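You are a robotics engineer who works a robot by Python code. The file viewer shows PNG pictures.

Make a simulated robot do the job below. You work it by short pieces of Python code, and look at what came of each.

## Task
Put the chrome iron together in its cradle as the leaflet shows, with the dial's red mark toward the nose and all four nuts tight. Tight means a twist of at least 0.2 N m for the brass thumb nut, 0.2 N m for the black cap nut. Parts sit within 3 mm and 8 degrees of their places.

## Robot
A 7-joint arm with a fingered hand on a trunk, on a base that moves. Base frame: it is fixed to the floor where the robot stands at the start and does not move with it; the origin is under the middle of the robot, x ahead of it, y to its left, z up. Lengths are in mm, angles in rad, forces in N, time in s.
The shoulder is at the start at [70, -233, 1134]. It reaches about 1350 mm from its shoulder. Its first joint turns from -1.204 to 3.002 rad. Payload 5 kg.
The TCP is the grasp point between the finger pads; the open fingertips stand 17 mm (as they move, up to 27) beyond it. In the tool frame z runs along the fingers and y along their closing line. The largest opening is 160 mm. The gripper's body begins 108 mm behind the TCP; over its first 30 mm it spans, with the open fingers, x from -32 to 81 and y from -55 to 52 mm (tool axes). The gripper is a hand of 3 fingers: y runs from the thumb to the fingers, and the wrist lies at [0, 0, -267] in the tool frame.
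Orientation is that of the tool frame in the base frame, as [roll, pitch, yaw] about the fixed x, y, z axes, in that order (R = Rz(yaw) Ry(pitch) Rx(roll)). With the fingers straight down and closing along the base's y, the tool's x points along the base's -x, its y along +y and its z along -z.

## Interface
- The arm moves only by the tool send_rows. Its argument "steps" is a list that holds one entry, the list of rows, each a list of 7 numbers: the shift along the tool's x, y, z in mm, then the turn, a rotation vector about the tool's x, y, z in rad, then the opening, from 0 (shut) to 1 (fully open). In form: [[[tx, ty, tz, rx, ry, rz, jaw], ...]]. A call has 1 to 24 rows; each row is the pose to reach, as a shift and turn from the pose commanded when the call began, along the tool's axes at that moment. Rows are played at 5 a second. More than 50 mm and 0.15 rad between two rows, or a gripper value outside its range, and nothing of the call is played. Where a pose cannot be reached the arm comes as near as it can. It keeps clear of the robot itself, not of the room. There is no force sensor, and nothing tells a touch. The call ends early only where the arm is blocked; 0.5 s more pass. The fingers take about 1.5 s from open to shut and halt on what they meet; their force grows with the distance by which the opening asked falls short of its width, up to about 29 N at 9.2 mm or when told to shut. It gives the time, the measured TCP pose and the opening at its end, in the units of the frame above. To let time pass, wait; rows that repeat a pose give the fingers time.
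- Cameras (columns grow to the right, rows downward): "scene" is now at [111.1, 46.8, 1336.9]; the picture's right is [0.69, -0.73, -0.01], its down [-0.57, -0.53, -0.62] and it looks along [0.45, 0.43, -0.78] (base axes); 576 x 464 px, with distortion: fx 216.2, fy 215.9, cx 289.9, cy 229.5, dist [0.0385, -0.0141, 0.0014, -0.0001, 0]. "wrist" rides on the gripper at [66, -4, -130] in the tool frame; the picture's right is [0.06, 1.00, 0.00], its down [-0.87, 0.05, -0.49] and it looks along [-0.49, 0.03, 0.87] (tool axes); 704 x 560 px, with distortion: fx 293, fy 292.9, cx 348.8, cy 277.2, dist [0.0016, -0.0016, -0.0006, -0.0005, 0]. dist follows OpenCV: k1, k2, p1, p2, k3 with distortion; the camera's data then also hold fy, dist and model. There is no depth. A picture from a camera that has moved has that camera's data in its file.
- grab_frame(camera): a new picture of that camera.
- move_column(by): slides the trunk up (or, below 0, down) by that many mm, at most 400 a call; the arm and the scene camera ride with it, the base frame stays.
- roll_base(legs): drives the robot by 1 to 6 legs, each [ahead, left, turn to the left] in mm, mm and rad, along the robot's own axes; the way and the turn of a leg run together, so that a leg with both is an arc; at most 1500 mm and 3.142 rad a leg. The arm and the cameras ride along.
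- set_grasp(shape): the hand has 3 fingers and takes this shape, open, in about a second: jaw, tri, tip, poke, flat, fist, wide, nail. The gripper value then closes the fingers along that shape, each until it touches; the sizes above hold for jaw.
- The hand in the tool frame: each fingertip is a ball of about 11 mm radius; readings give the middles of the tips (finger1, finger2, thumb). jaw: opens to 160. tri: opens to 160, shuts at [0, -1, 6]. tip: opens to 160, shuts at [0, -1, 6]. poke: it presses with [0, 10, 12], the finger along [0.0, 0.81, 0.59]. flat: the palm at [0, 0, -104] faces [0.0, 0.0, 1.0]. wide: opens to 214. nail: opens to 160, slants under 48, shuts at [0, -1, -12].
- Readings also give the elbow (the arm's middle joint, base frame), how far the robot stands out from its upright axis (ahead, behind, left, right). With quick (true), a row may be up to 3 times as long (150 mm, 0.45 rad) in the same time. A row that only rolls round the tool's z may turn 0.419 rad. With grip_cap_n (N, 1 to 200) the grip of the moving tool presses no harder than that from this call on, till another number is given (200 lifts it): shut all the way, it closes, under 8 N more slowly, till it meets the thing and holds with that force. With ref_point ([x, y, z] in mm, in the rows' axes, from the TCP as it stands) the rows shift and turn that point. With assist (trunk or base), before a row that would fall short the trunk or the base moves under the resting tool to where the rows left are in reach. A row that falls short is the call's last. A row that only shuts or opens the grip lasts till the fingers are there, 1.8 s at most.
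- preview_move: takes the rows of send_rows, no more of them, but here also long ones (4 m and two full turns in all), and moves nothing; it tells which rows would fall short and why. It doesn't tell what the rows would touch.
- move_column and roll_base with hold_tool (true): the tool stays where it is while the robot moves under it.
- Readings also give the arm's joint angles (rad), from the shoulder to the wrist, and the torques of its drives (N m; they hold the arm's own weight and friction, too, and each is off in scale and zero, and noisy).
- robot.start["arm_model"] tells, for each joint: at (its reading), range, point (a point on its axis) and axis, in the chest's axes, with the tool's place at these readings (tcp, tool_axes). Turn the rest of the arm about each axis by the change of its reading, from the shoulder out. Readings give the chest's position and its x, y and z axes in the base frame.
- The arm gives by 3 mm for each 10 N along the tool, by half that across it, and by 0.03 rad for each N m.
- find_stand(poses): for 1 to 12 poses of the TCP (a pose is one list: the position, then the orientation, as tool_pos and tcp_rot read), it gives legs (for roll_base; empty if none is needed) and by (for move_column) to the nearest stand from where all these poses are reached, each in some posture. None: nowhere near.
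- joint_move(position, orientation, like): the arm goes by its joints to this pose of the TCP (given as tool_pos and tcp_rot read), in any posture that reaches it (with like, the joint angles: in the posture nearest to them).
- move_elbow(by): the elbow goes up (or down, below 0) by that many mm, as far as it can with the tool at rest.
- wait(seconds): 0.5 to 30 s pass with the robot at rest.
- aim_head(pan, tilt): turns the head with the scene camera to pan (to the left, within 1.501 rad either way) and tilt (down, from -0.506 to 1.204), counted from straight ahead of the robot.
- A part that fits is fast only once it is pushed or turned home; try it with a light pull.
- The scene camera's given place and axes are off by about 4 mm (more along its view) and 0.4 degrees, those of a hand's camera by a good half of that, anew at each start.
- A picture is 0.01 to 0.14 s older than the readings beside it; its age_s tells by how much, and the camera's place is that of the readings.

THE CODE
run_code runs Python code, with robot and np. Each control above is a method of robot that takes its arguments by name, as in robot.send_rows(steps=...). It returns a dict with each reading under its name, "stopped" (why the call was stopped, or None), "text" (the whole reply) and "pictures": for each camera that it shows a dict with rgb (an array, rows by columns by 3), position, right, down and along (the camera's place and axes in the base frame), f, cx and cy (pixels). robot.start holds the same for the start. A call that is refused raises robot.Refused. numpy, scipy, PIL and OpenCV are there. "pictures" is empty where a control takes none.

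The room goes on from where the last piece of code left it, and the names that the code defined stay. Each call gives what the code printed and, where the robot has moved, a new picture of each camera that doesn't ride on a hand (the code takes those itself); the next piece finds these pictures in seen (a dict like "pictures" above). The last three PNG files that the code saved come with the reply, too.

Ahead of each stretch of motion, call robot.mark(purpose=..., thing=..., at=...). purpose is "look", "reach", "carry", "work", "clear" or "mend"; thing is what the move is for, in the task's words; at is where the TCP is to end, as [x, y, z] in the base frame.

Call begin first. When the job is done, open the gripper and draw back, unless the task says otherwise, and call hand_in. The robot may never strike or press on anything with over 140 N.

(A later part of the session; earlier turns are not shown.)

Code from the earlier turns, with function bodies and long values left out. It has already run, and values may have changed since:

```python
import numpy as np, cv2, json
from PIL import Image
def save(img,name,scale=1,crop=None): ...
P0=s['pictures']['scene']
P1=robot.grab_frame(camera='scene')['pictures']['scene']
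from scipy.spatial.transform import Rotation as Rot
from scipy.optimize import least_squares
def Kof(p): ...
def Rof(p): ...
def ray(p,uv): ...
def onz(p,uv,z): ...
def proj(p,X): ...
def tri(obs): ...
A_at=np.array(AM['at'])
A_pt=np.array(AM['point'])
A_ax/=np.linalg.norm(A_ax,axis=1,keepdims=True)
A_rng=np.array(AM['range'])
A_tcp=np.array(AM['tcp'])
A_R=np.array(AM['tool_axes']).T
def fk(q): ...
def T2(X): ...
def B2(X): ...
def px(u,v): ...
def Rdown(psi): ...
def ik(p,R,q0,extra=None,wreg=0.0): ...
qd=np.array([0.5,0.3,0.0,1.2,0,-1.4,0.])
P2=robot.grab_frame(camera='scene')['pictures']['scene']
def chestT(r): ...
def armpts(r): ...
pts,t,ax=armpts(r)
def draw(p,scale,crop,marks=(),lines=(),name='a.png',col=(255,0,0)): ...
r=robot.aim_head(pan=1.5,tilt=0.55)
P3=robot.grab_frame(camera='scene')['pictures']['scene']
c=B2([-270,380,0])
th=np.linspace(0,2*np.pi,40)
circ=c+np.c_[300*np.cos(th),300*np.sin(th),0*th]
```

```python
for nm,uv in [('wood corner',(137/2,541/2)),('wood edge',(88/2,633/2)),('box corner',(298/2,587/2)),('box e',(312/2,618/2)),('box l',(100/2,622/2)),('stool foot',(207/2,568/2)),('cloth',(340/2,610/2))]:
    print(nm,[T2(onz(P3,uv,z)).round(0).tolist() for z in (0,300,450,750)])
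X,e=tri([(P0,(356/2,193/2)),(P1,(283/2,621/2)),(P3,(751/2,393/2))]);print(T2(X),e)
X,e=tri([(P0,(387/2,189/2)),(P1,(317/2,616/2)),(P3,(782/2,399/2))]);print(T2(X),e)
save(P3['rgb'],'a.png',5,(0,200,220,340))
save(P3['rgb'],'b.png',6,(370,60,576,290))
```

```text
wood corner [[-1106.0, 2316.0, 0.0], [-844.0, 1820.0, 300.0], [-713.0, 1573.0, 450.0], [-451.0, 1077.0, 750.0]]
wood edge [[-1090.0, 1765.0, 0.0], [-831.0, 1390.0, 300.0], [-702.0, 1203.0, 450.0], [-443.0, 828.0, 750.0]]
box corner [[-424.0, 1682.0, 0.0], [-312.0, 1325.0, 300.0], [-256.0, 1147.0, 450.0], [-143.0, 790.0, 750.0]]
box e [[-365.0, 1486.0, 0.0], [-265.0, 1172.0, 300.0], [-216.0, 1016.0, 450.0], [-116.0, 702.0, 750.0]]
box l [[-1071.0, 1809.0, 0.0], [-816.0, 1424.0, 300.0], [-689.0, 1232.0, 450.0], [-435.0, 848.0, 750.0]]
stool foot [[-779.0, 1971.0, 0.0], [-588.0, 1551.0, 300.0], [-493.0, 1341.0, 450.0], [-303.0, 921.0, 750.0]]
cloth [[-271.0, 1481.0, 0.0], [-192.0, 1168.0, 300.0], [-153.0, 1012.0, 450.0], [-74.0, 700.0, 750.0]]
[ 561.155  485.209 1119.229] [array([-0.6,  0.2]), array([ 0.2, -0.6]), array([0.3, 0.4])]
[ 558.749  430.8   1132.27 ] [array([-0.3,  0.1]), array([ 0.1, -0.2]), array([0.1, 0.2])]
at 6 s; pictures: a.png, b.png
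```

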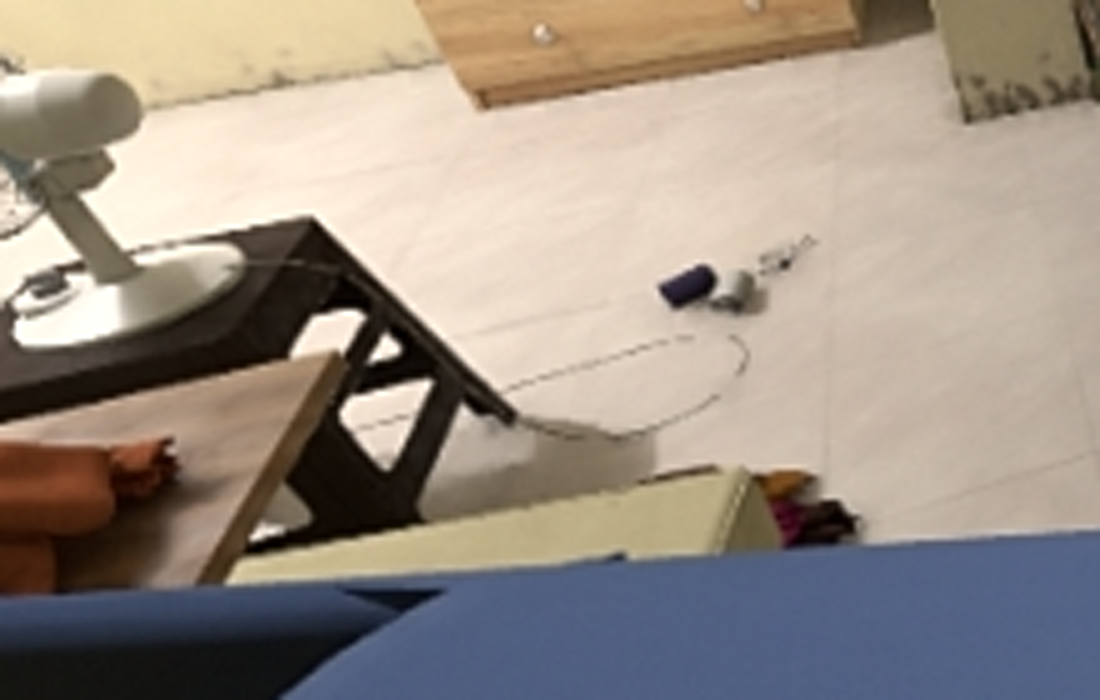

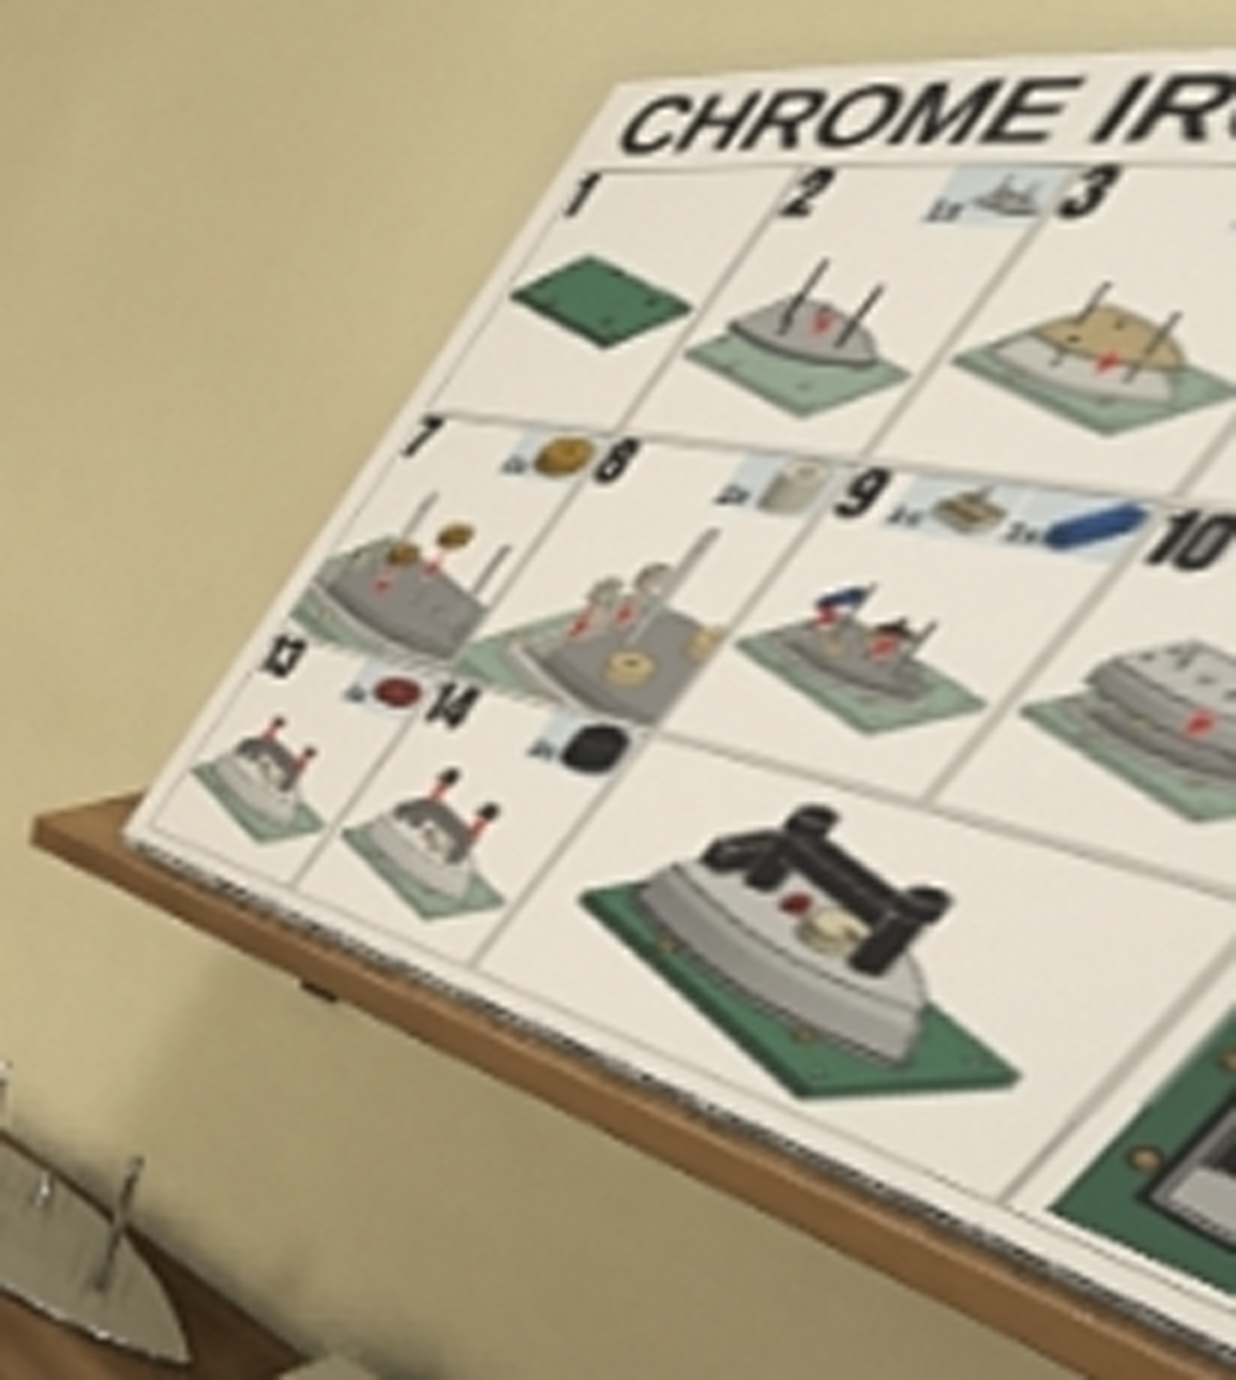

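```python
robot.mark(purpose='reach',thing='working height for the iron parts',at=[788,-385,775])
r=robot.move_column(by=-400)
print(r['text'])
P4=robot.grab_frame(camera='scene')['pictures']['scene']
print({k:v for k,v in P4.items() if k!='rgb'})
save(P4['rgb'],'a.png',2)
```

```text
clock: 11.2
tool_pos: [787.2, -385.0, 773.8]
tcp_rot: [3.138, 0.002, -3.141]
opening: 159.9
shape: jaw
fingertips: [[14.6, 90.4, 6.5], [-14.7, 89.9, 6.3], [0.2, -92.0, 4.7]]
joint angles: [-0.597, 2.56, 0.717, 1.494, -1.463, 0.77, 0.607]
joint torques: [44.65, 18.19, 15.81, -9.43, 0.11, -0.07, 0.02]
elbow: [367.2, -522.3, 1116.9]
trunk travel left (down, up): [-124.0, 816.0]
robot x, y, heading: [0.5, 2.6, 0.001]
stands out: [848.0, 280.0, 280.0, 627.0]
chest position: [3.9, -2.6, 734.0]
chest axes: [[1.0, 0.0, -0.004], [0.0, 1.0, 0.0041], [0.004, -0.0041, 1.0]]
head pan, tilt: [1.499, 0.55]
{'position': array([ 60.4,  86.6, 967.9]), 'right': array([ 0.998, -0.071, -0.004]), 'down': array([-0.041, -0.518, -0.854]), 'along': array([ 0.058,  0.853, -0.519]), 'f': 216.2, 'cx': 289.9, 'cy': 229.5, 'fy': 215.9, 'dist': array([ 0.038, -0.014,  0.001, -0.   ,  0.   ]), 'model': 'radial', 'age_s': 0.073}
at 11 s; pictures: scene, a.png
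```

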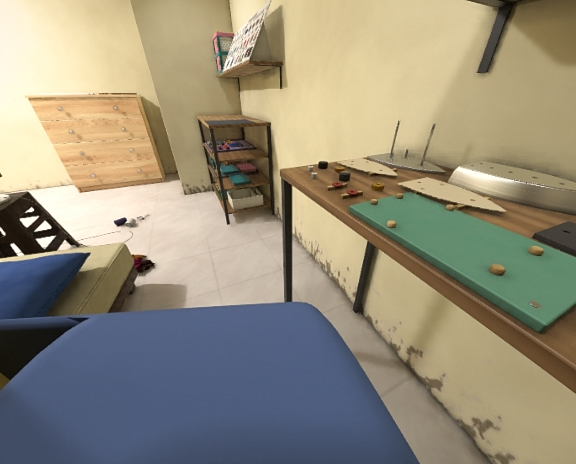

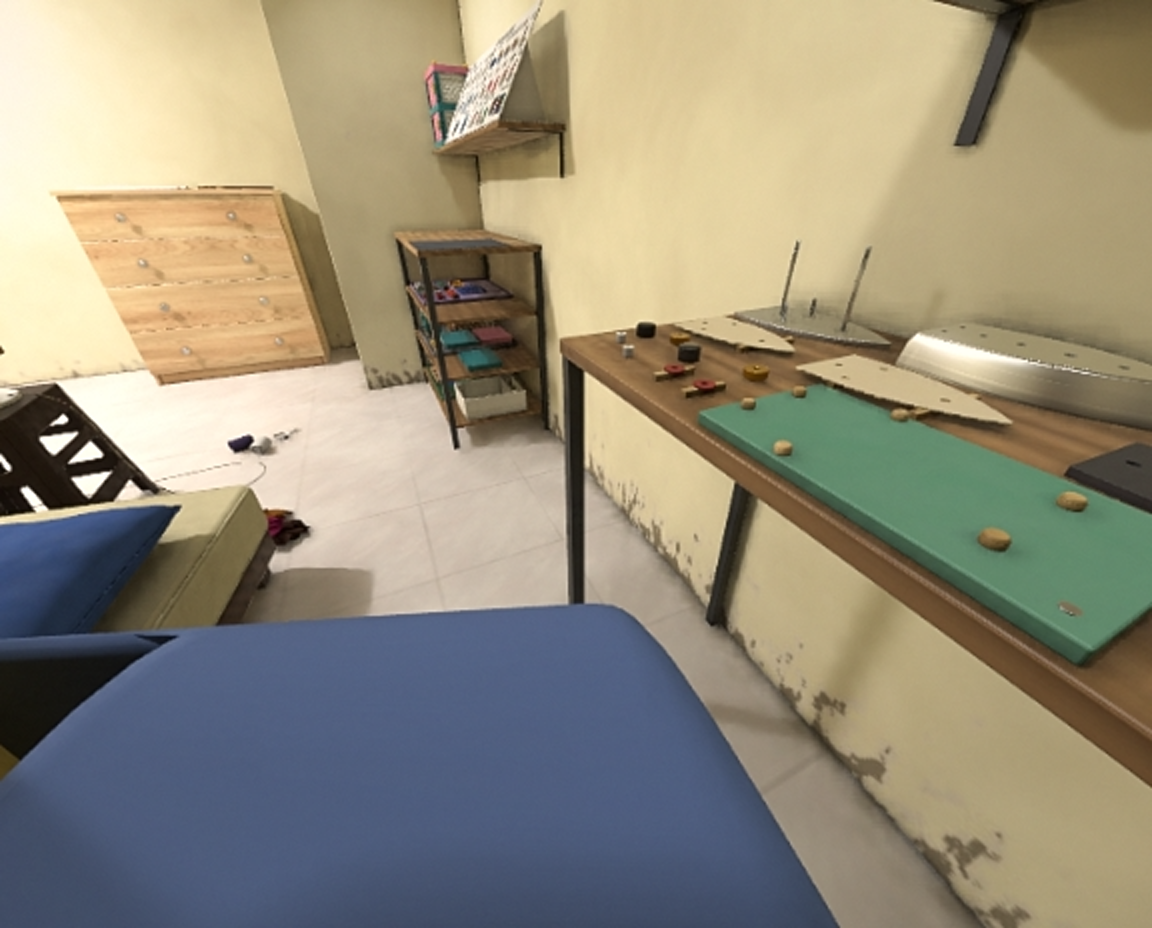

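```python
def tt(nm,obs):
    X,e=tri(obs);print(nm,T2(X).round(1),[x.tolist() for x in e]);return X
tt('bed corner',[(P3,(298/2,587/2)),(P4,(248/2,487/2))])
tt('table NL',[(P3,(566/2,550/2)),(P4,(561/2,339/2)),(P0,px(22,415))])
tt('stud1',[(P3,(742/2,474/2)),(P4,(797/2,241/2)),(P0,px(309,77))])
tt('stud2',[(P3,(786/2,505/2)),(P4,(869/2,247/2)),(P0,px(412,104))])
tt('cr3',[(P3,(838/2,915/2)),(P4,(1085/2,650/2)),(P0,px(673,652))])
print('bed edge',T2(onz(P4,[(248/2,487/2),(163/2,627/2)],350)))
print('bed frame',T2(onz(P4,[(275/2,545/2),(238/2,622/2)],200)), T2(onz(P4,[(263/2,585/2)],0)))
for z in (450,600,750,900,1000,1100): 
    X=onz(P3,(137/2,541/2),z);print(z,T2(X).round(0),proj(P4,X))
print('wall floor',T2(onz(P4,np.array([(560,442),(650,540),(830,745),(975,920)])/2,0)))
save(P4['rgb'],'a.png',5,(0,160,200,400))
save(P4['rgb'],'b.png',4,(270,0,576,340))
```

```text
bed corner [-323.4 1356.1  273.6] [[-0.3, 0.2], [0.4, -0.1]]
table NL [319.  616.4 796.8] [[0.3, 0.6], [0.6, 0.2], [-1.6, -0.3]]
stud1 [663.2 557.1 907.4] [[0.3, 0.3], [1.0, 0.3], [-1.3, -0.3]]
stud2 [661.4 449.1 908.2] [[0.7, 0.5], [0.7, 0.3], [-1.3, -0.3]]
cr3 [344.8  76.1 792.1] [[-4.5, 5.4], [3.6, 0.7], [0.4, -4.6]]
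bed edge [[-279.739 1212.965  350.   ]
 [-337.955  792.585  350.   ]]
bed frame [[-264.46  1156.841  200.   ]
 [-304.884  917.966  200.   ]] [-366.521 1262.223   -0.   ]
450 [-713. 1573.  450.] [ 28.359 212.741]
600 [-582. 1325.  600.] [ 18.909 198.94 ]
750 [-451. 1077.  750.] [  3.827 176.542]
900 [-320.  829.  900.] [-23.212 134.354]
1000 [-232.  663. 1000.] [-52.998  79.736]
1100 [-145.  498. 1100.] [-10.492  29.304]
wall floor [[ 737.054 1680.1      0.   ]
 [ 747.623  940.92     0.   ]
 [ 742.833  269.095    0.   ]
 [ 729.188   -1.385    0.   ]]
at 11 s; pictures: a.png, b.png
```

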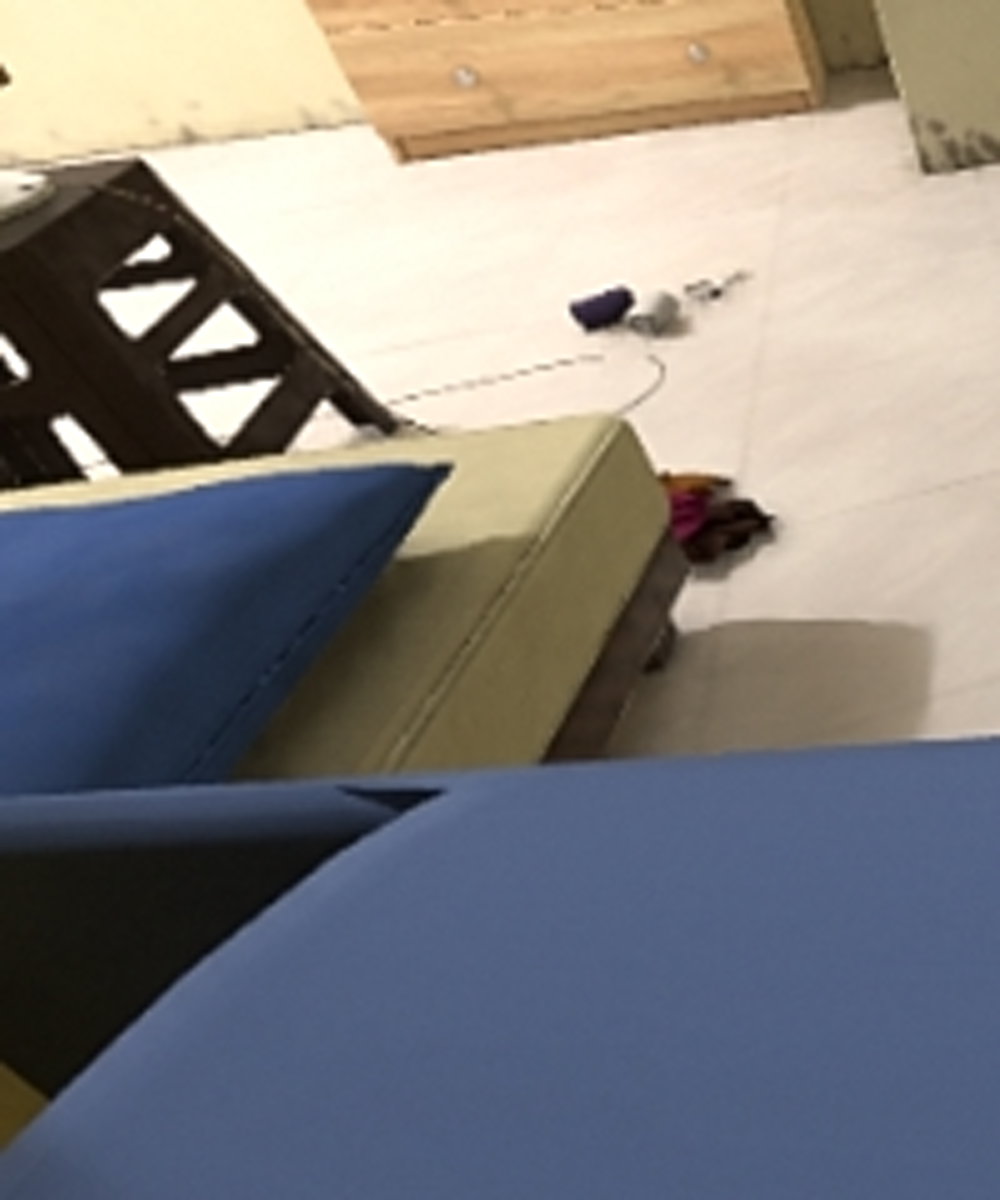

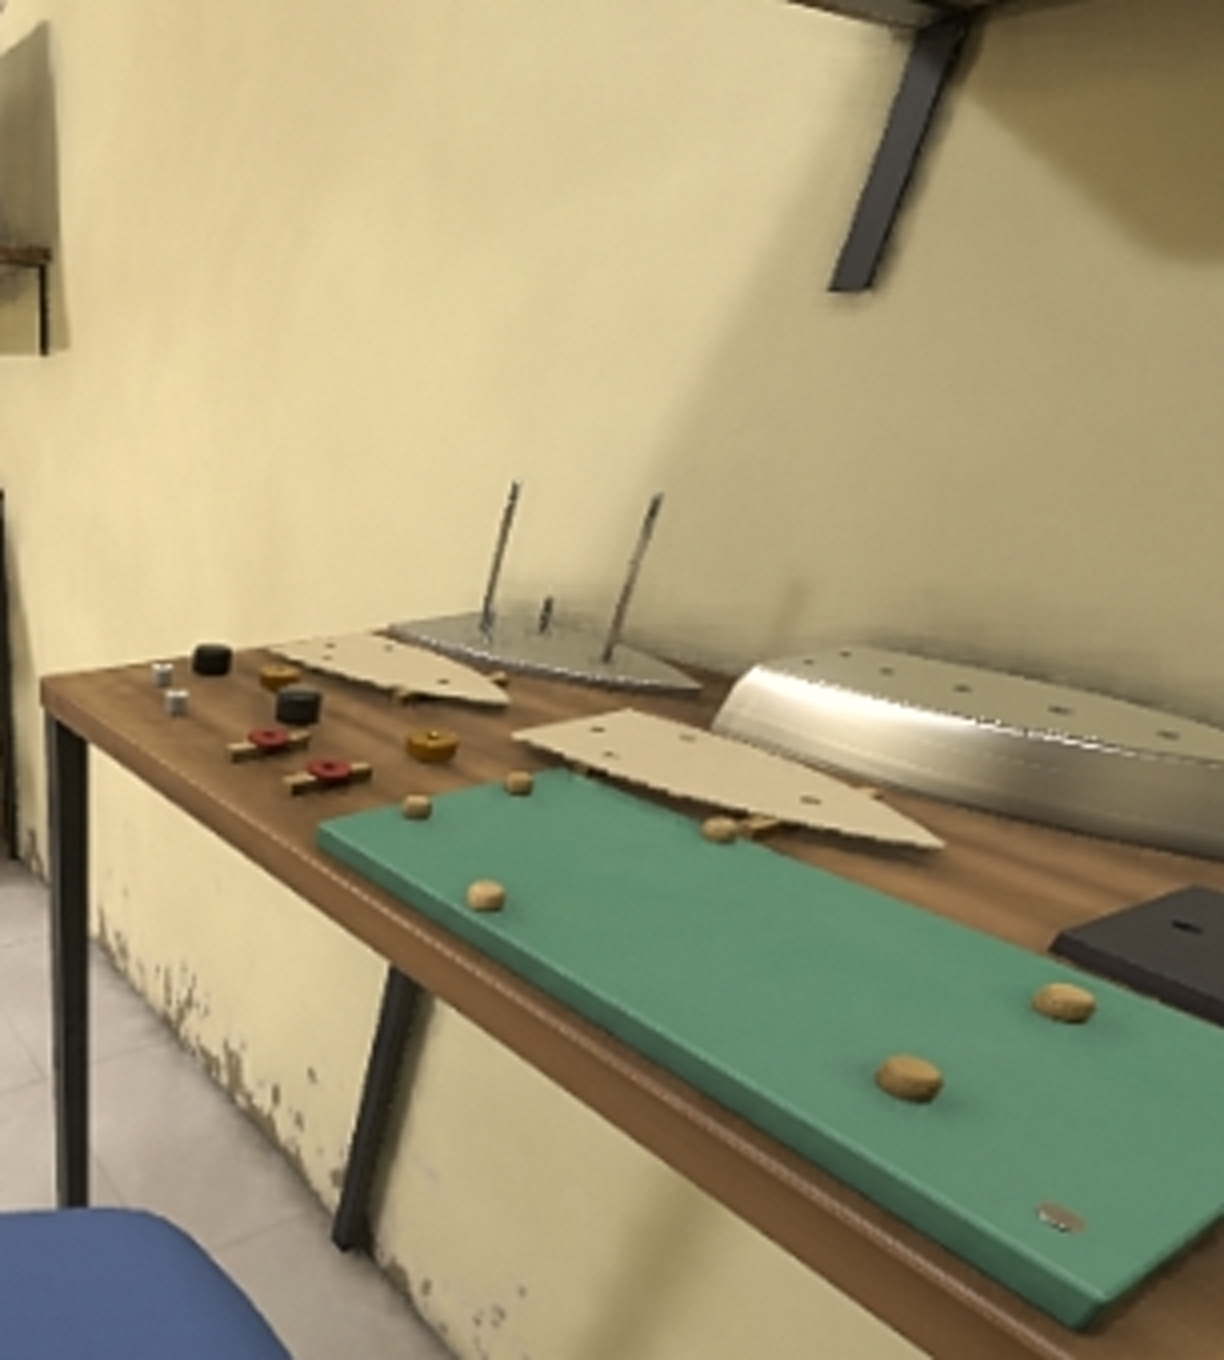

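```python
robot.mark(purpose='look',thing='iron parts and shelf',at=[787,-385,774])
r=robot.aim_head(pan=0.70,tilt=0.12)
P5=robot.grab_frame(camera='scene')['pictures']['scene']
print({k:v for k,v in P5.items() if k!='rgb'})
save(P5['rgb'],'a.png',2)
save(P5['rgb'],'b.png',4,(110,210,470,400))
```

```text
{'position': array([ 125.7,   56.2, 1007.6]), 'right': array([ 0.644, -0.765, -0.006]), 'down': array([-0.097, -0.074, -0.993]), 'along': array([ 0.759,  0.64 , -0.122]), 'f': 216.2, 'cx': 289.9, 'cy': 229.5, 'fy': 215.9, 'dist': array([ 0.038, -0.014,  0.001, -0.   ,  0.   ]), 'model': 'radial', 'age_s': 0.076}
at 13 s; pictures: scene, a.png, b.png
```

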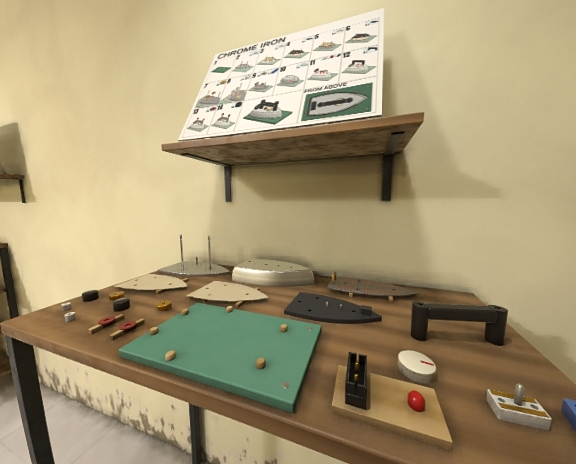

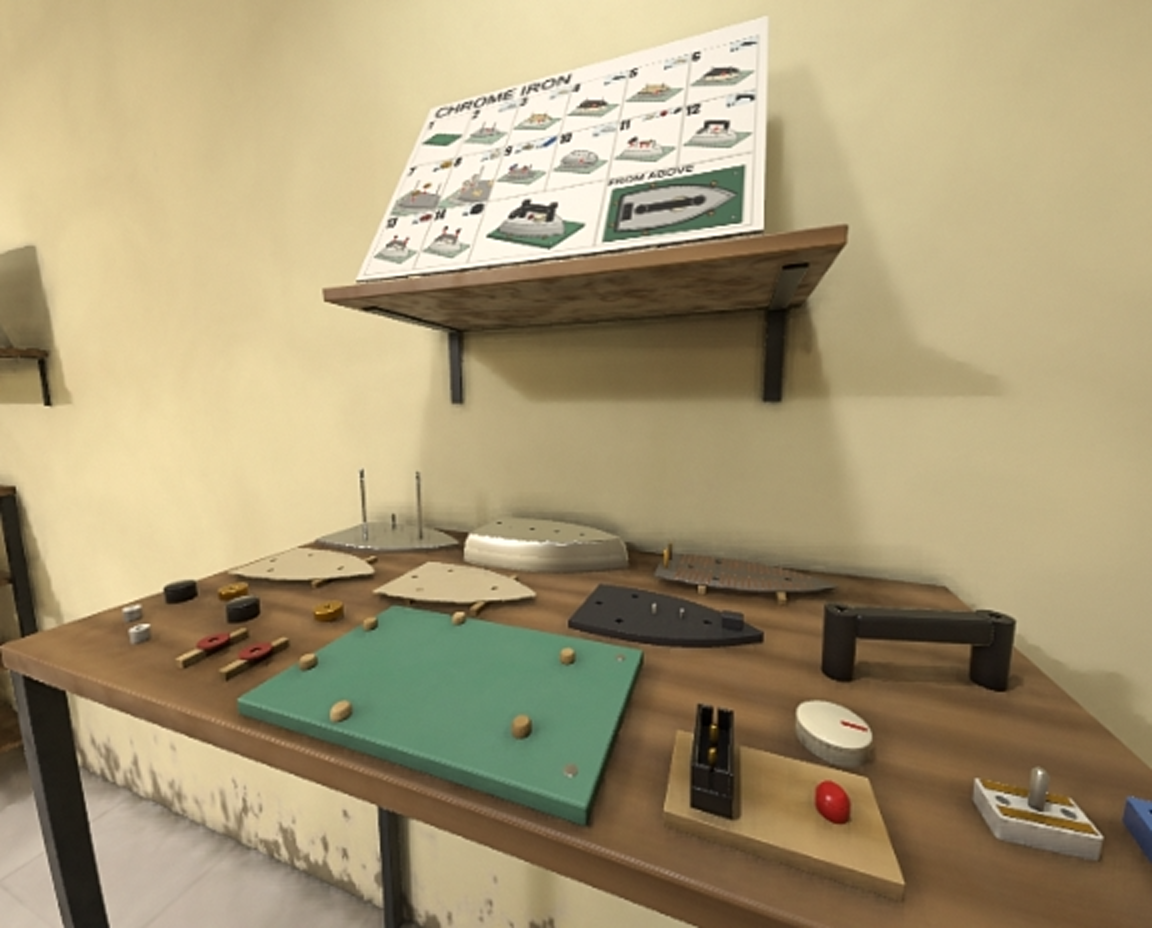

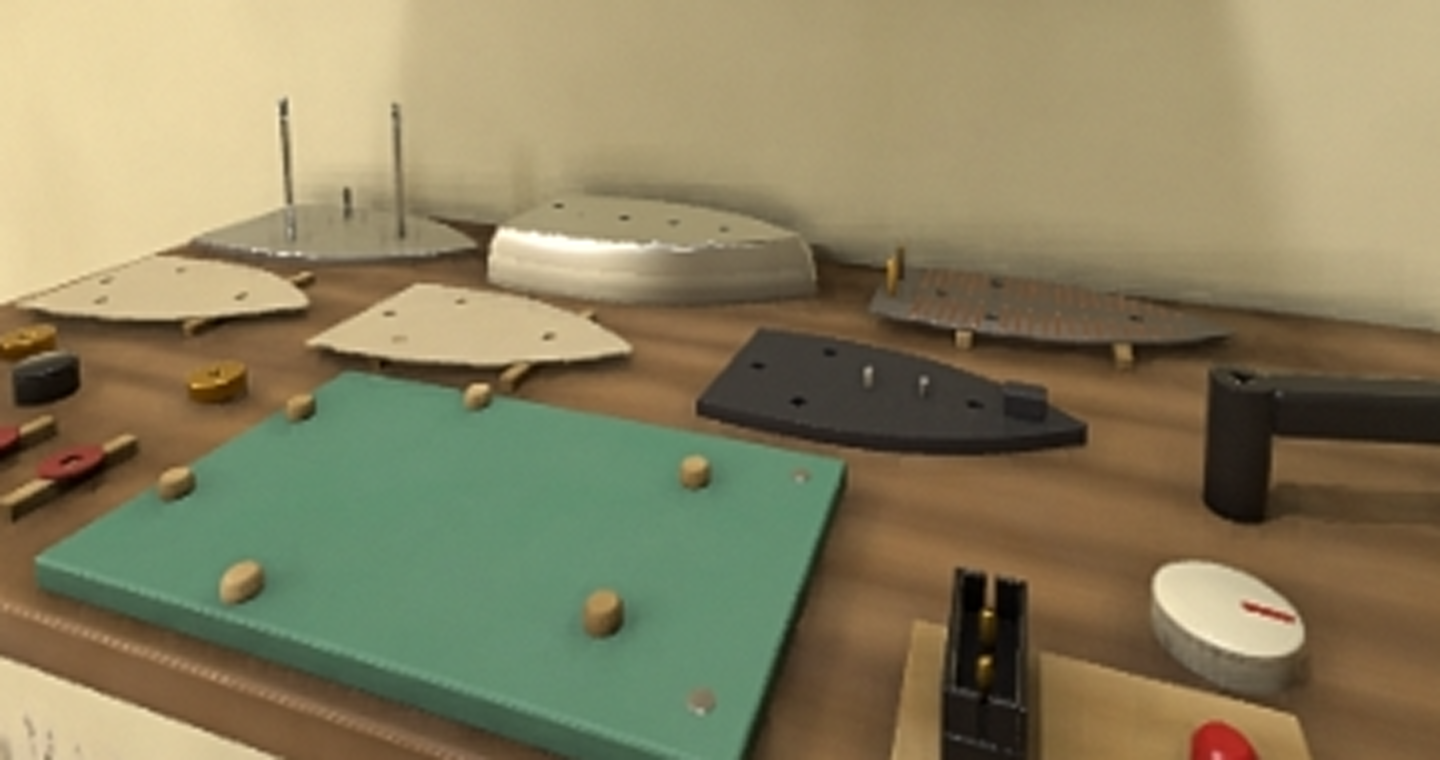

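```python
def h(u,v): return ((u+.5)/2-.5,(v+.5)/2-.5)
def p5(u,v): return (110+(u+.5)/4-.5,210+(v+.5)/4-.5)
tt('shelf FR top',[(P0,(380+325/8,70+570/8)),(P1,(330+357/8,280+503/8)),(P5,h(847,226))])
tt('shelf FR bot',[(P0,(380+298/8,70+628/8)),(P1,(330+355/8,280+553/8)),(P5,h(847,243))])
tt('shelf FL top',[(P0,h(356,193)),(P1,h(283,621)),(P3,h(751,393)),(P5,h(323,290))])
tt('shelf FL bot',[(P1,h(283,630)),(P3,h(752,402)),(P5,h(324,302))])
tt('leaf TR',[(P1,h(690,391)),(P5,h(768,17))])
tt('leaf TL',[(P1,h(387,391)),(P5,h(432,107))])
tt('leaf BR',[(P1,h(685,664)),(P5,h(763,231))])
tt('bracketR bottom',[(P0,(380+85/8,70+620/8)),(P5,h(772,402))])
tt('bracketL bottom',[(P0,h(487,235)),(P5,h(458,404)),(P4,h(964,146))])
tt('table FR',[(P0,px(1187,350)),(P1,h(840,835)),(P5,h(946,587))])
tt('table NL',[(P0,px(22,415)),(P5,h(2,648)),(P4,h(561,339))])
tt('cr1',[(P0,px(443,380)),(P5,p5(345,372))]);tt('cr2',[(P0,px(742,478)),(P5,p5(846,462))]);tt('cr4',[(P0,px(341,524)),(P5,p5(37,563))]);tt('cr3',[(P0,px(673,652)),(P5,h(587,807))])
tt('stud1',[(P0,px(309,77)),(P5,p5(283,98))]);tt('stud2',[(P0,px(412,104)),(P5,p5(395,102))])
tt('sole nose',[(P0,px(495,213)),(P5,p5(478,243))]);tt('sole heel near',[(P0,px(272,188)),(P5,p5(190,241))])
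tt('cover hole',[(P0,px(686,240)),(P5,p5(724,230))]);tt('cover hole',[(P0,px(609,219)),(P5,p5(625,217))]);tt('cover hole',[(P0,px(556,191)),(P5,p5(559,206))])
tt('elem hole',[(P0,px(967,342)),(P5,p5(1136,318))]);tt('elem hole',[(P0,px(883,293)),(P5,p5(997,283))]);tt('elem hole',[(P0,px(865,338)),(P5,p5(993,316))])
tt('mica2 hole',[(P0,px(563,347)),(P5,p5(548,337))]);tt('mica2 hole',[(P0,px(453,312)),(P5,p5(389,313))])
tt('mica1 hole',[(P0,px(343,283)),(P5,p5(240,297))]);tt('mica1 hole',[(P0,px(241,255)),(P5,p5(107,279))])
tt('press hole',[(P0,px(829,430)),(P5,p5(975,404))]);tt('press hole',[(P0,px(701,383)),(P5,p5(758,366))])
tt('handle',[(P0,px(970,466)),(P5,p5(1242,376))])
```

```text
shelf FR top [ 527.7  -66.8 1138.6] [[0.3, -0.9], [-0.3, 0.6], [0.5, 0.1]]
shelf FR bot [ 526.9  -67.1 1126.3] [[0.5, -1.1], [-0.1, 1.0], [0.2, 0.2]]
shelf FL top [ 528.5  451.4 1138.4] [[-1.6, -1.2], [-1.0, 0.7], [1.8, 0.5], [-0.3, 0.5]]
shelf FL bot [ 530.1  452.9 1126.7] [[-0.4, 0.4], [0.5, -0.3], [-0.2, 0.1]]
leaf TR [ 682.3   -9.7 1405.3] [[0.2, 0.0], [-0.2, 0.1]]
leaf TL [ 682.   405.4 1407.8] [[-0.1, -0.0], [0.1, 0.0]]
leaf BR [ 536.9  -10.  1146.5] [[-0.3, -0.1], [0.3, -0.0]]
bracketR bottom [ 722.7  -38.4 1011.4] [[-0.5, -0.1], [0.5, -0.0]]
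bracketL bottom [ 733.   424.  1010.6] [[-0.5, -0.2], [-0.5, 0.6], [2.0, -0.7]]
table FR [ 732.  -225.5  799.1] [[0.6, -0.3], [0.2, 0.7], [-1.0, -0.1]]
table NL [316.3 609.2 799.7] [[-1.1, 0.5], [0.4, -0.3], [0.9, 0.2]]
cr1 [462.1 316.8 814.1] [[-0.1, 0.0], [0.2, -0.0]]
cr2 [465.3  70.2 811.4] [[0.2, 0.0], [-0.3, -0.0]]
cr4 [323.7 317.7 810.5] [[-0.3, 0.2], [0.9, -0.3]]
cr3 [327.1  71.  806.1] [[-0.1, -0.0], [0.3, -0.0]]
stud1 [654.6 544.1 913.9] [[-0.3, 0.1], [0.4, -0.0]]
stud2 [650.9 437.  915.8] [[-0.4, 0.1], [0.4, -0.0]]
sole nose [656.4 375.8 814.1] [[-0.1, 0.0], [0.2, -0.0]]
sole heel near [611.7 595.6 809.2] [[-0.5, 0.2], [0.8, -0.1]]
cover hole [660.1 188.3 840. ] [[-0.1, -0.0], [0.1, -0.0]]
cover hole [656.9 258.7 843.4] [[-0.0, 0.0], [0.0, -0.0]]
cover hole [677.  320.4 840.7] [[-0.1, 0.0], [0.2, -0.0]]
elem hole [657.2 -56.3 814. ] [[-0.0, -0.0], [0.0, 0.0]]
elem hole [686.6  18.4 814.9] [[0.0, 0.0], [-0.1, -0.0]]
elem hole [629.1  19.6 815.8] [[0.3, 0.1], [-0.4, -0.1]]
mica2 hole [530.3 244.8 812.9] [[0.1, -0.0], [-0.1, 0.0]]
mica2 hole [529.7 347.3 814.1] [[-0.2, 0.0], [0.3, -0.0]]
mica1 hole [525.  453.  813.4] [[-0.1, 0.0], [0.2, -0.0]]
mica1 hole [518.3 553.5 816.5] [[-0.2, 0.1], [0.4, -0.1]]
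press hole [530.7  23.5 811.7] [[0.1, 0.0], [-0.1, -0.0]]
press hole [539.2 128.9 809.7] [[-0.0, -0.0], [0.0, 0.0]]
handle [504.2 -73.2 853.3] [[0.4, 0.2], [-0.9, -0.2]]
at 13 s; pictures: none, as the robot has not moved
```

```python
def rodr(k,t):
    K=np.array([[0,-k[2],k[1]],[k[2],0,-k[0]],[-k[1],k[0],0]]);return np.eye(3)+np.sin(t)*K+(1-np.cos(t))*K@K
def fk(q):
    R=np.eye(3);t=np.zeros(3);pts=np.zeros((7,3));axs=np.zeros((7,3))
    for i in range(7):
        pts[i]=R@A_pt[i]+t;axs[i]=R@A_ax[i]
        Ri=rodr(A_ax[i],q[i]-A_at[i])
        t=t+R@(A_pt[i]-Ri@A_pt[i]);R=R@Ri
    return R@A_tcp+t,R@A_R,pts,axs
def rv(R): return cv2.Rodrigues(R)[0].ravel()
def ik2(p,R,q0,it=40,m=0.03):
    q=q0.copy();lo=A_rng[:,0]+m;hi=A_rng[:,1]-m
    for k in range(it):
        t,Rt,pts,ax=fk(q)
        e=np.r_[p-t,300*rv(R@Rt.T)]
        if np.linalg.norm(e)<0.3: return q,True
        J=np.vstack([np.cross(ax,t-pts).T,300*ax.T])
        for rep in range(3):
            dq=J.T@np.linalg.solve(J@J.T+100*np.eye(6),e)
            bad=((q<=lo)&(dq<0))|((q>=hi)&(dq>0))
            if not bad.any():break
            J[:,bad]=0
        dq*=min(1,0.5/np.abs(dq).max());q=np.clip(q+dq,lo,hi)
    return q,False
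def Rt_(psi,tilt=0.):  # closing line at psi from n; hand leans by tilt about its y (wrist goes to -x, camera side up)
    return Rdown(psi)@Rot.from_rotvec([0,tilt,0]).as_matrix()
print(Rt_(-np.pi/2,0.5))
def boxd(P,lo,hi): return np.linalg.norm(np.maximum(np.maximum(lo-P,P-hi),0),axis=-1)
SHELF=(np.array([527,-68,1121.]),np.array([740,453,1420.]))
def caps(pts,t,R):
    out=[]
    for A,B,r0,r1 in [(pts[1],pts[3],75,70),(pts[3],pts[4],60,46),(pts[4],pts[5],46,40),(pts[5],t-R[:,2]*160,40,35)]:
        u=np.linspace(0,1,10)[:,None];out.append(np.c_[A+(B-A)*u,r0+(r1-r0)*u])
    out.append(np.r_[t+R@[0,0,-135],55][None]);out.append(np.r_[t+R@[62,0,-130],24][None])
    return np.vstack(out)
def clear_room(C):
    P=C[:,:3];r_=C[:,3]
    return min((boxd(P,*SHELF)-r_).min(),(732-P[:,0]-r_).min(),(boxd(P,np.array([316,-226,770.]),np.array([740,610,830.]))-r_).min())
def clear_self(C):
    P=C[3:,:3];r_=C[3:,3]
    return min((boxd(P,np.array([-120,-150,-700.]),np.array([130,230,90.]))-r_).min(),(np.linalg.norm(P-[40,0,230],axis=1)-110-r_).min())
rng=np.random.default_rng(0)
def sols(stand,p,R,N=25):
    bn,bl,hd,bz=stand;Rc=Rot.from_euler('z',hd).as_matrix();c=np.array([bn,bl,bz]);out=[]
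    for i in range(N):
        q0=rng.uniform(A_rng[:,0],A_rng[:,1])*0.8
        q,ok=ik2(Rc.T@(np.array(p)-c),Rc.T@R,q0)
        if ok:
            t,Rr,pts,ax=fk(q);C=caps(pts,t,Rr);cs=clear_self(C);C[:,:3]=C[:,:3]@Rc.T+c
            out.append((q,clear_room(C),cs,pts[3]@Rc.T+c))
    return out
Rl=lambda t:Rt_(-np.pi/2,t)
poses={'sole':((655,490,875),Rl(.8)),'soleP':((394,190,885),Rl(.8)),'elem':((657,-10,822),Rl(.5)),'cover':((657,240,835),Rl(.55)),'coverP':((394,190,970),Rl(.55)),'mica1':((525,495,820),Rl(.2)),
'nut':((394,200,835),Rdown(np.pi/2)),'cap':((394,130,945),Rdown(np.pi/2)),'bead':((372,555,815),Rdown(0)),'blue':((380,-185,815),Rdown(np.pi/2))}
import time
for stand in [(0,150,0,730),(0,150,0,1000),(0,150,0,1400),(0,0,0,900)]:
    t0=time.time();print('stand',stand)
    for k,(p,R) in poses.items():
        S=[x for x in sols(stand,p,R) if x[1]>5 and x[2]>0]
        S.sort(key=lambda x:x[3][2])
        print(' ',k,len(S),*[f"q{np.round(x[0],1)} c{x[1]:.0f} e{x[3].round(0)}" for x in (S[:1]+S[-1:])])
    print(time.time()-t0)
```

```text
[[ 0.878  0.     0.479]
 [ 0.    -1.     0.   ]
 [ 0.479  0.    -0.878]]
stand (0, 150, 0, 730)
code14:24: RuntimeWarning: divide by zero encountered in scalar divide
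  dq*=min(1,0.5/np.abs(dq).max());q=np.clip(q+dq,lo,hi)
  sole 3 q[ 2.5 -0.2 -1.7  1.6 -1.4  0.2 -1.4] c55 e[ 377.   66. 1177.] q[ 2.7 -0.2 -1.9  1.6 -1.2  0.3 -1.3] c55 e[ 301.   80. 1218.]
  soleP 2 q[ 2.9  0.3 -1.4  2.4 -1.4  0.5 -1. ] c95 e[ 197. -223. 1260.] q[ 2.9  0.3 -1.5  2.4 -1.3  0.5 -1. ] c95 e[ 180. -225. 1263.]
  elem 2 q[-0.3  2.5  1.   2.1 -1.1  0.4 -1.7] c7 e[ 246. -371. 1177.] q[-0.3  2.5  1.   2.1 -1.1  0.4 -1.7] c7 e[ 246. -371. 1177.]
  cover 4 q[ 2.5  0.3 -1.7  1.9 -1.4  0.3 -1.5] c8 e[ 417. -186. 1158.] q[ 2.8  0.2 -2.1  2.  -1.   0.5 -1.4] c13 e[ 277. -138. 1250.]
  coverP 2 q[ 2.9  0.4 -1.5  2.1 -1.4  0.8 -1.3] c124 e[ 186. -251. 1254.] q[ 2.9  0.4 -1.6  2.1 -1.4  0.8 -1.3] c124 e[ 172. -251. 1257.]
  mica1 3 q[ 2.5 -0.2 -1.6  1.5 -1.4  0.7 -1.4] c40 e[ 403.   59. 1161.] q[ 2.7 -0.2 -1.8  1.6 -1.1  0.9 -1.2] c40 e[ 315.   63. 1216.]
  nut 6 q[ 2.5  0.4 -1.4  2.1 -1.4  1.   1.9] c70 e[ 386. -246. 1163.] q[ 2.7  0.4 -1.7  2.1 -1.2  1.   2. ] c85 e[ 310. -252. 1208.]
  cap 4 q[ 2.9  0.4 -1.8  2.  -1.4  1.2  1.5] c84 e[ 211. -282. 1236.] q[ 2.9  0.4 -1.8  2.  -1.3  1.2  1.6] c84 e[ 195. -280. 1241.]
  bead 0
  blue 8 q[ 0.1  2.3  0.6  2.3 -1.4  1.   1.1] c65 e[  37. -474. 1132.] q[ 0.3  2.5  0.3  2.3 -1.1  1.1  1.1] c65 e[ -40. -387. 1191.]
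5.816847324371338
stand (0, 150, 0, 1000)
  sole 0
  soleP 0
  elem 0
  cover 0
  coverP 0
  mica1 0
  nut 1 q[ 2.4  0.3 -1.8  2.4 -0.9  0.5  2.2] c50 e[ 445. -182. 1404.] q[ 2.4  0.3 -1.8  2.4 -0.9  0.5  2.2] c50 e[ 445. -182. 1404.]
  cap 8 q[ 2.2  0.5 -1.3  2.4 -1.4  0.7  2.1] c64 e[ 488. -299. 1301.] q[ 2.4  0.5 -1.7  2.4 -1.1  0.7  2.1] c84 e[ 399. -308. 1393.]
  bead 0
  blue 0
5.353945255279541
stand (0, 150, 0, 1400)
  sole 9 q[ 0.7 -0.  -1.4  1.7 -0.4 -1.7 -2.9] c21 e[450. -19. 995.] q[ 0.8 -0.  -1.6  1.7  0.2 -1.7  2.9] c37 e[ 480.  -26. 1025.]
  soleP 0
  elem 5 q[-0.1  0.1 -0.1  2.1 -0.4 -1.6  2.1] c25 e[  73. -108.  840.] q[ 0.3  0.5 -0.9  2.1  1.4 -1.7  1.1] c25 e[ 226. -307.  913.]
  cover 10 q[ 0.3  0.1 -0.7  2.  -0.7 -1.7  3. ] c17 e[ 238. -128.  868.] q[ 0.8  0.3 -1.7  1.9  1.4 -1.8  1.8] c19 e[ 469. -204. 1030.]
  coverP 0
  mica1 0
  nut 0
  cap 0
  bead 0
  blue 5 q[ 0.8  1.2 -1.3  2.4 -1.4 -0.6  1.1] c65 e[ 245. -585. 1236.] q[ 1.7  1.  -2.5  2.4 -0.9 -0.5  1.2] c65 e[ 379. -546. 1413.]
5.125917673110962
stand (0, 0, 0, 900)
  sole 0
  soleP 4 q[ 2.7 -0.2 -1.4  2.4 -1.4  0.3 -0.6] c95 e[ 314. -105. 1391.] q[ 2.7 -0.1 -1.5  2.4 -1.4  0.3 -0.6] c95 e[ 297. -108. 1400.]
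  elem 0
  cover 0
  coverP 1 q[ 2.6  0.  -1.4  2.2 -1.4  0.5 -0.9] c124 e[ 345. -206. 1390.] q[ 2.6  0.  -1.4  2.2 -1.4  0.5 -0.9] c124 e[ 345. -206. 1390.]
  mica1 0
  nut 2 q[ 2.2  0.1 -1.4  2.1 -1.3  0.6  2.2] c12 e[ 519. -218. 1235.] q[ 2.3  0.1 -1.5  2.1 -1.2  0.7  2.2] c41 e[ 477. -225. 1285.]
  cap 5 q[ 2.3  0.2 -1.4  2.1 -1.4  0.8  2.1] c84 e[ 459. -308. 1296.] q[ 2.9  0.2 -2.   2.2 -0.5  1.   2.2] c84 e[ 217. -289. 1440.]
  bead 0
  blue 0
7.119072198867798
at 13 s; pictures: none, as the robot has not moved
```

```python
def ik5(p,R,q5,q0=None,it=40):
    q=np.array([2.6,0.2,-1.8,1.8,q5,0.7,0.]) if q0 is None else q0.copy();q[4]=q5
    if q0 is None:
        Rt=fk(q)[1];M=Rt.T@R;q[6]=np.arctan2(M[1,0]-M[0,1],M[0,0]+M[1,1])
    idx=[0,1,2,3,5,6]
    for k in range(it):
        t,Rt,pts,ax=fk(q)
        e=np.r_[p-t,300*rv(R@Rt.T)]
        if np.linalg.norm(e)<0.3:
            q[6]=(q[6]+np.pi)%(2*np.pi)-np.pi
            return q,min((q-A_rng[:,0]).min(),(A_rng[:,1]-q).min())
        J=np.vstack([np.cross(ax,t-pts).T,300*ax.T])[:,idx]
        dq=np.linalg.solve(J.T@J+30*np.eye(6),J.T@e);q[idx]+=dq*min(1,0.4/(1e-9+np.abs(dq).max()))
    return q,-9
def sols(stand,p,R):
    bn,bl,hd,bz=stand;Rc=Rot.from_euler('z',hd).as_matrix();c=np.array([bn,bl,bz]);out=[];q0=None
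    for q5 in (-1.42,-1.2,-1.,-.8,-.6,-.4,-.2,0):
        q,m=ik5(Rc.T@(np.array(p)-c),Rc.T@R,q5,q0)
        if m>-9:q0=q
        if m>0.02:
            t,Rr,pts,ax=fk(q);C=caps(pts,t,Rr);cs=clear_self(C);C[:,:3]=C[:,:3]@Rc.T+c
            out.append((q,clear_room(C),cs,pts[3]@Rc.T+c))
    return out
poses['mica2']=((528,280,820),Rl(.25));poses['cap2']=((394,240,945),Rdown(np.pi/2));poses['plug']=((360,12,830),Rdown(np.pi/2))
for stand in [(0,150,0,630),(0,250,0,630),(0,350,0,630),(-10,250,-.2,630),(-10,350,-.2,630),(0,250,0,720)]:
    print('stand',stand)
    for k,(p,R) in poses.items():
        S=[x for x in sols(stand,p,R) if x[2]>0]
        print(' ',k,len(S),*[f"q{np.round(x[0],1)} c{x[1]:.0f} s{x[2]:.0f}" for x in (S[:1]+S[-1:])])
```

```text
stand (0, 150, 0, 630)
  sole 2 q[ 2.7 -0.2 -1.7  1.4 -1.4  0.3 -1.5] c55 s7 q[ 2.8 -0.2 -1.9  1.5 -1.2  0.5 -1.4] c55 s10
  soleP 0
  elem 2 q[ 2.7  0.6 -1.9  2.  -1.4  0.5 -1.9] c10 s114 q[ 2.9  0.6 -2.2  2.  -1.2  0.6 -1.8] c13 s110
  cover 3 q[ 2.6  0.2 -1.7  1.8 -1.4  0.5 -1.6] c13 s61 q[ 2.9  0.2 -2.1  1.8 -1.   0.6 -1.5] c17 s59
  coverP 0
  mica1 3 q[ 2.7 -0.2 -1.7  1.4 -1.4  0.9 -1.6] c40 s6 q[ 2.8 -0.2 -1.9  1.4 -1.   1.1 -1.3] c40 s5
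  nut 2 q[ 2.7  0.3 -1.6  2.  -1.4  1.2  1.7] c84 s78 q[ 2.9  0.3 -1.8  2.  -1.2  1.2  1.7] c85 s81
  cap 0
  bead 1 q[ 2.7 -0.3 -1.6  1.4 -1.4  1.1 -3. ] c65 s1 q[ 2.7 -0.3 -1.6  1.4 -1.4  1.1 -3. ] c65 s1
  blue 0
  mica2 3 q[ 2.7  0.2 -1.7  1.8 -1.4  0.8 -1.5] c38 s55 q[ 2.9  0.1 -2.   1.8 -1.   1.  -1.4] c38 s58
  cap2 0
  plug 0
stand (0, 250, 0, 630)
  sole 3 q[ 2.7 -0.  -1.7  1.6 -1.4  0.3 -1.5] c55 s29 q[ 2.9 -0.1 -2.   1.7 -1.   0.5 -1.4] c55 s29
  soleP 0
  elem 1 q[ 2.8  0.8 -2.   2.  -1.4  0.5 -2. ] c9 s131 q[ 2.8  0.8 -2.   2.  -1.4  0.5 -2. ] c9 s131
  cover 3 q[ 2.6  0.4 -1.8  1.9 -1.4  0.5 -1.7] c13 s84 q[ 2.9  0.3 -2.2  1.9 -1.   0.6 -1.6] c16 s79
  coverP 0
  mica1 4 q[ 2.7 -0.  -1.7  1.6 -1.4  0.9 -1.5] c40 s28 q[ 2.9 -0.1 -2.   1.7 -0.8  1.1 -1.2] c40 s33
  nut 1 q[ 2.9  0.5 -1.8  2.  -1.4  1.2  1.5] c85 s100 q[ 2.9  0.5 -1.8  2.  -1.4  1.2  1.5] c85 s100
  cap 0
  bead 5 q[ 2.7 -0.1 -1.5  1.6 -1.4  1.1 -2.9] c59 s19 q[ 2.9 -0.1 -1.9  1.7 -0.6  1.3 -2.5] c65 s29
  blue 0
  mica2 2 q[ 2.7  0.4 -1.7  1.9 -1.4  0.8 -1.6] c38 s78 q[ 2.8  0.3 -1.9  1.9 -1.2  0.9 -1.5] c38 s79
  cap2 0
  plug 0
stand (0, 350, 0, 630)
  sole 3 q[ 2.7  0.2 -1.7  1.8 -1.4  0.3 -1.5] c55 s52 q[ 2.9  0.1 -2.1  1.9 -1.   0.4 -1.4] c55 s52
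  soleP 0
  elem 1 q[ 2.9  0.9 -2.2  1.9 -1.4  0.5 -2.2] c7 s144 q[ 2.9  0.9 -2.2  1.9 -1.4  0.5 -2.2] c7 s144
  cover 2 q[ 2.7  0.6 -1.9  2.  -1.4  0.5 -1.8] c13 s105 q[ 2.9  0.5 -2.1  2.  -1.2  0.5 -1.7] c15 s102
  coverP 0
  mica1 3 q[ 2.7  0.2 -1.7  1.7 -1.4  0.9 -1.5] c40 s51 q[ 2.9  0.1 -2.   1.8 -1.   1.  -1.4] c40 s54
  nut 0
  cap 0
  bead 4 q[ 2.6  0.1 -1.5  1.8 -1.4  1.1 -2.9] c53 s42 q[ 2.9  0.1 -1.8  1.9 -0.8  1.2 -2.6] c65 s54
  blue 0
  mica2 2 q[ 2.8  0.5 -1.8  2.  -1.4  0.8 -1.7] c38 s99 q[ 2.9  0.5 -2.1  2.  -1.2  0.9 -1.7] c38 s97
  cap2 0
  plug 0
stand (-10, 250, -0.2, 630)
  sole 3 q[ 2.6 -0.1 -1.6  1.5 -1.4  0.2 -1.6] c55 s12 q[ 2.9 -0.2 -1.9  1.6 -1.   0.5 -1.4] c55 s11
  soleP 1 q[ 2.9  0.5 -1.4  2.3 -1.4  0.6 -1.4] c95 s97 q[ 2.9  0.5 -1.4  2.3 -1.4  0.6 -1.4] c95 s97
  elem 3 q[ 2.6  0.6 -1.8  1.9 -1.4  0.4 -2.1] c6 s111 q[ 2.9  0.5 -2.3  1.9 -1.   0.6 -2. ] c13 s102
  cover 4 q[ 2.5  0.3 -1.6  1.8 -1.4  0.4 -1.8] c12 s63 q[ 2.9  0.1 -2.2  1.8 -0.8  0.6 -1.6] c17 s59
  coverP 0
  mica1 4 q[ 2.7 -0.2 -1.6  1.5 -1.4  0.9 -1.6] c40 s11 q[ 2.9 -0.2 -1.9  1.6 -0.8  1.1 -1.3] c40 s9
  nut 2 q[ 2.8  0.4 -1.7  2.  -1.4  1.2  1.4] c85 s82 q[ 2.9  0.4 -1.9  2.  -1.2  1.2  1.5] c85 s84
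  cap 0
  bead 4 q[ 2.8 -0.2 -1.5  1.5 -1.2  1.2 -2.9] c65 s14 q[ 2.9 -0.2 -1.8  1.6 -0.6  1.3 -2.5] c65 s7
  blue 0
  mica2 3 q[ 2.6  0.2 -1.6  1.8 -1.4  0.8 -1.7] c38 s58 q[ 2.9  0.2 -1.9  1.9 -1.   0.9 -1.5] c38 s61
  cap2 0
  plug 0
stand (-10, 350, -0.2, 630)
  sole 3 q[ 2.6  0.  -1.6  1.7 -1.4  0.2 -1.6] c55 s34 q[ 2.9  0.  -1.9  1.7 -1.   0.4 -1.5] c55 s39
  soleP 1 q[ 2.9  0.7 -1.5  2.3 -1.4  0.6 -1.5] c95 s124 q[ 2.9  0.7 -1.5  2.3 -1.4  0.6 -1.5] c95 s124
  elem 3 q[ 2.6  0.7 -1.9  1.8 -1.4  0.4 -2.2] c5 s125 q[ 2.9  0.6 -2.4  1.9 -1.   0.6 -2.1] c12 s114
  cover 4 q[ 2.5  0.4 -1.7  1.8 -1.4  0.4 -1.9] c11 s84 q[ 2.9  0.3 -2.3  1.9 -0.8  0.6 -1.7] c17 s76
  coverP 0
  mica1 4 q[ 2.6  0.  -1.6  1.6 -1.4  0.9 -1.6] c40 s32 q[ 2.9 -0.  -2.   1.7 -0.8  1.1 -1.4] c40 s40
  nut 1 q[ 2.9  0.5 -1.9  2.  -1.4  1.2  1.2] c85 s99 q[ 2.9  0.5 -1.9  2.  -1.4  1.2  1.2] c85 s99
  cap 0
  bead 3 q[ 2.7 -0.  -1.5  1.7 -1.2  1.1 -2.9] c65 s33 q[ 2.9  0.  -1.7  1.8 -0.8  1.2 -2.7] c65 s41
  blue 0
  mica2 3 q[ 2.7  0.4 -1.7  1.9 -1.4  0.8 -1.8] c38 s79 q[ 2.9  0.3 -2.1  1.9 -1.   0.9 -1.7] c38 s79
  cap2 0
  plug 0
stand (0, 250, 0, 720)
  sole 3 q[ 2.6 -0.  -1.7  1.8 -1.4  0.2 -1.3] c55 s27 q[ 2.8 -0.1 -2.   1.8 -1.   0.3 -1.2] c55 s28
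  soleP 0
  elem 2 q[ 2.6  0.8 -2.   2.1 -1.4  0.3 -1.9] c3 s139 q[ 2.8  0.8 -2.3  2.1 -1.2  0.4 -1.9] c6 s132
  cover 4 q[ 2.5  0.4 -1.7  2.  -1.4  0.3 -1.5] c9 s87 q[ 2.9  0.3 -2.3  2.1 -0.8  0.5 -1.4] c14 s74
  coverP 0
  mica1 5 q[ 2.5  0.  -1.6  1.7 -1.4  0.7 -1.4] c40 s29 q[ 2.9 -0.1 -2.1  1.8 -0.6  1.  -1.1] c40 s32
  nut 3 q[ 2.6  0.6 -1.6  2.2 -1.4  1.   1.8] c85 s102 q[ 2.9  0.5 -2.   2.2 -1.   1.1  1.8] c85 s104
  cap 0
  bead 6 q[ 2.5 -0.1 -1.4  1.7 -1.4  0.9 -2.7] c44 s16 q[ 2.9 -0.1 -1.9  1.8 -0.4  1.1 -2.3] c65 s26
  blue 0
  mica2 4 q[ 2.5  0.4 -1.6  2.1 -1.4  0.7 -1.4] c38 s80 q[ 2.9  0.3 -2.2  2.1 -0.8  0.8 -1.3] c38 s75
  cap2 1 q[ 2.9  0.4 -1.8  2.  -1.4  1.2  1.5] c84 s91 q[ 2.9  0.4 -1.8  2.  -1.4  1.2  1.5] c84 s91
  plug 0
at 13 s; pictures: none, as the robot has not moved
```

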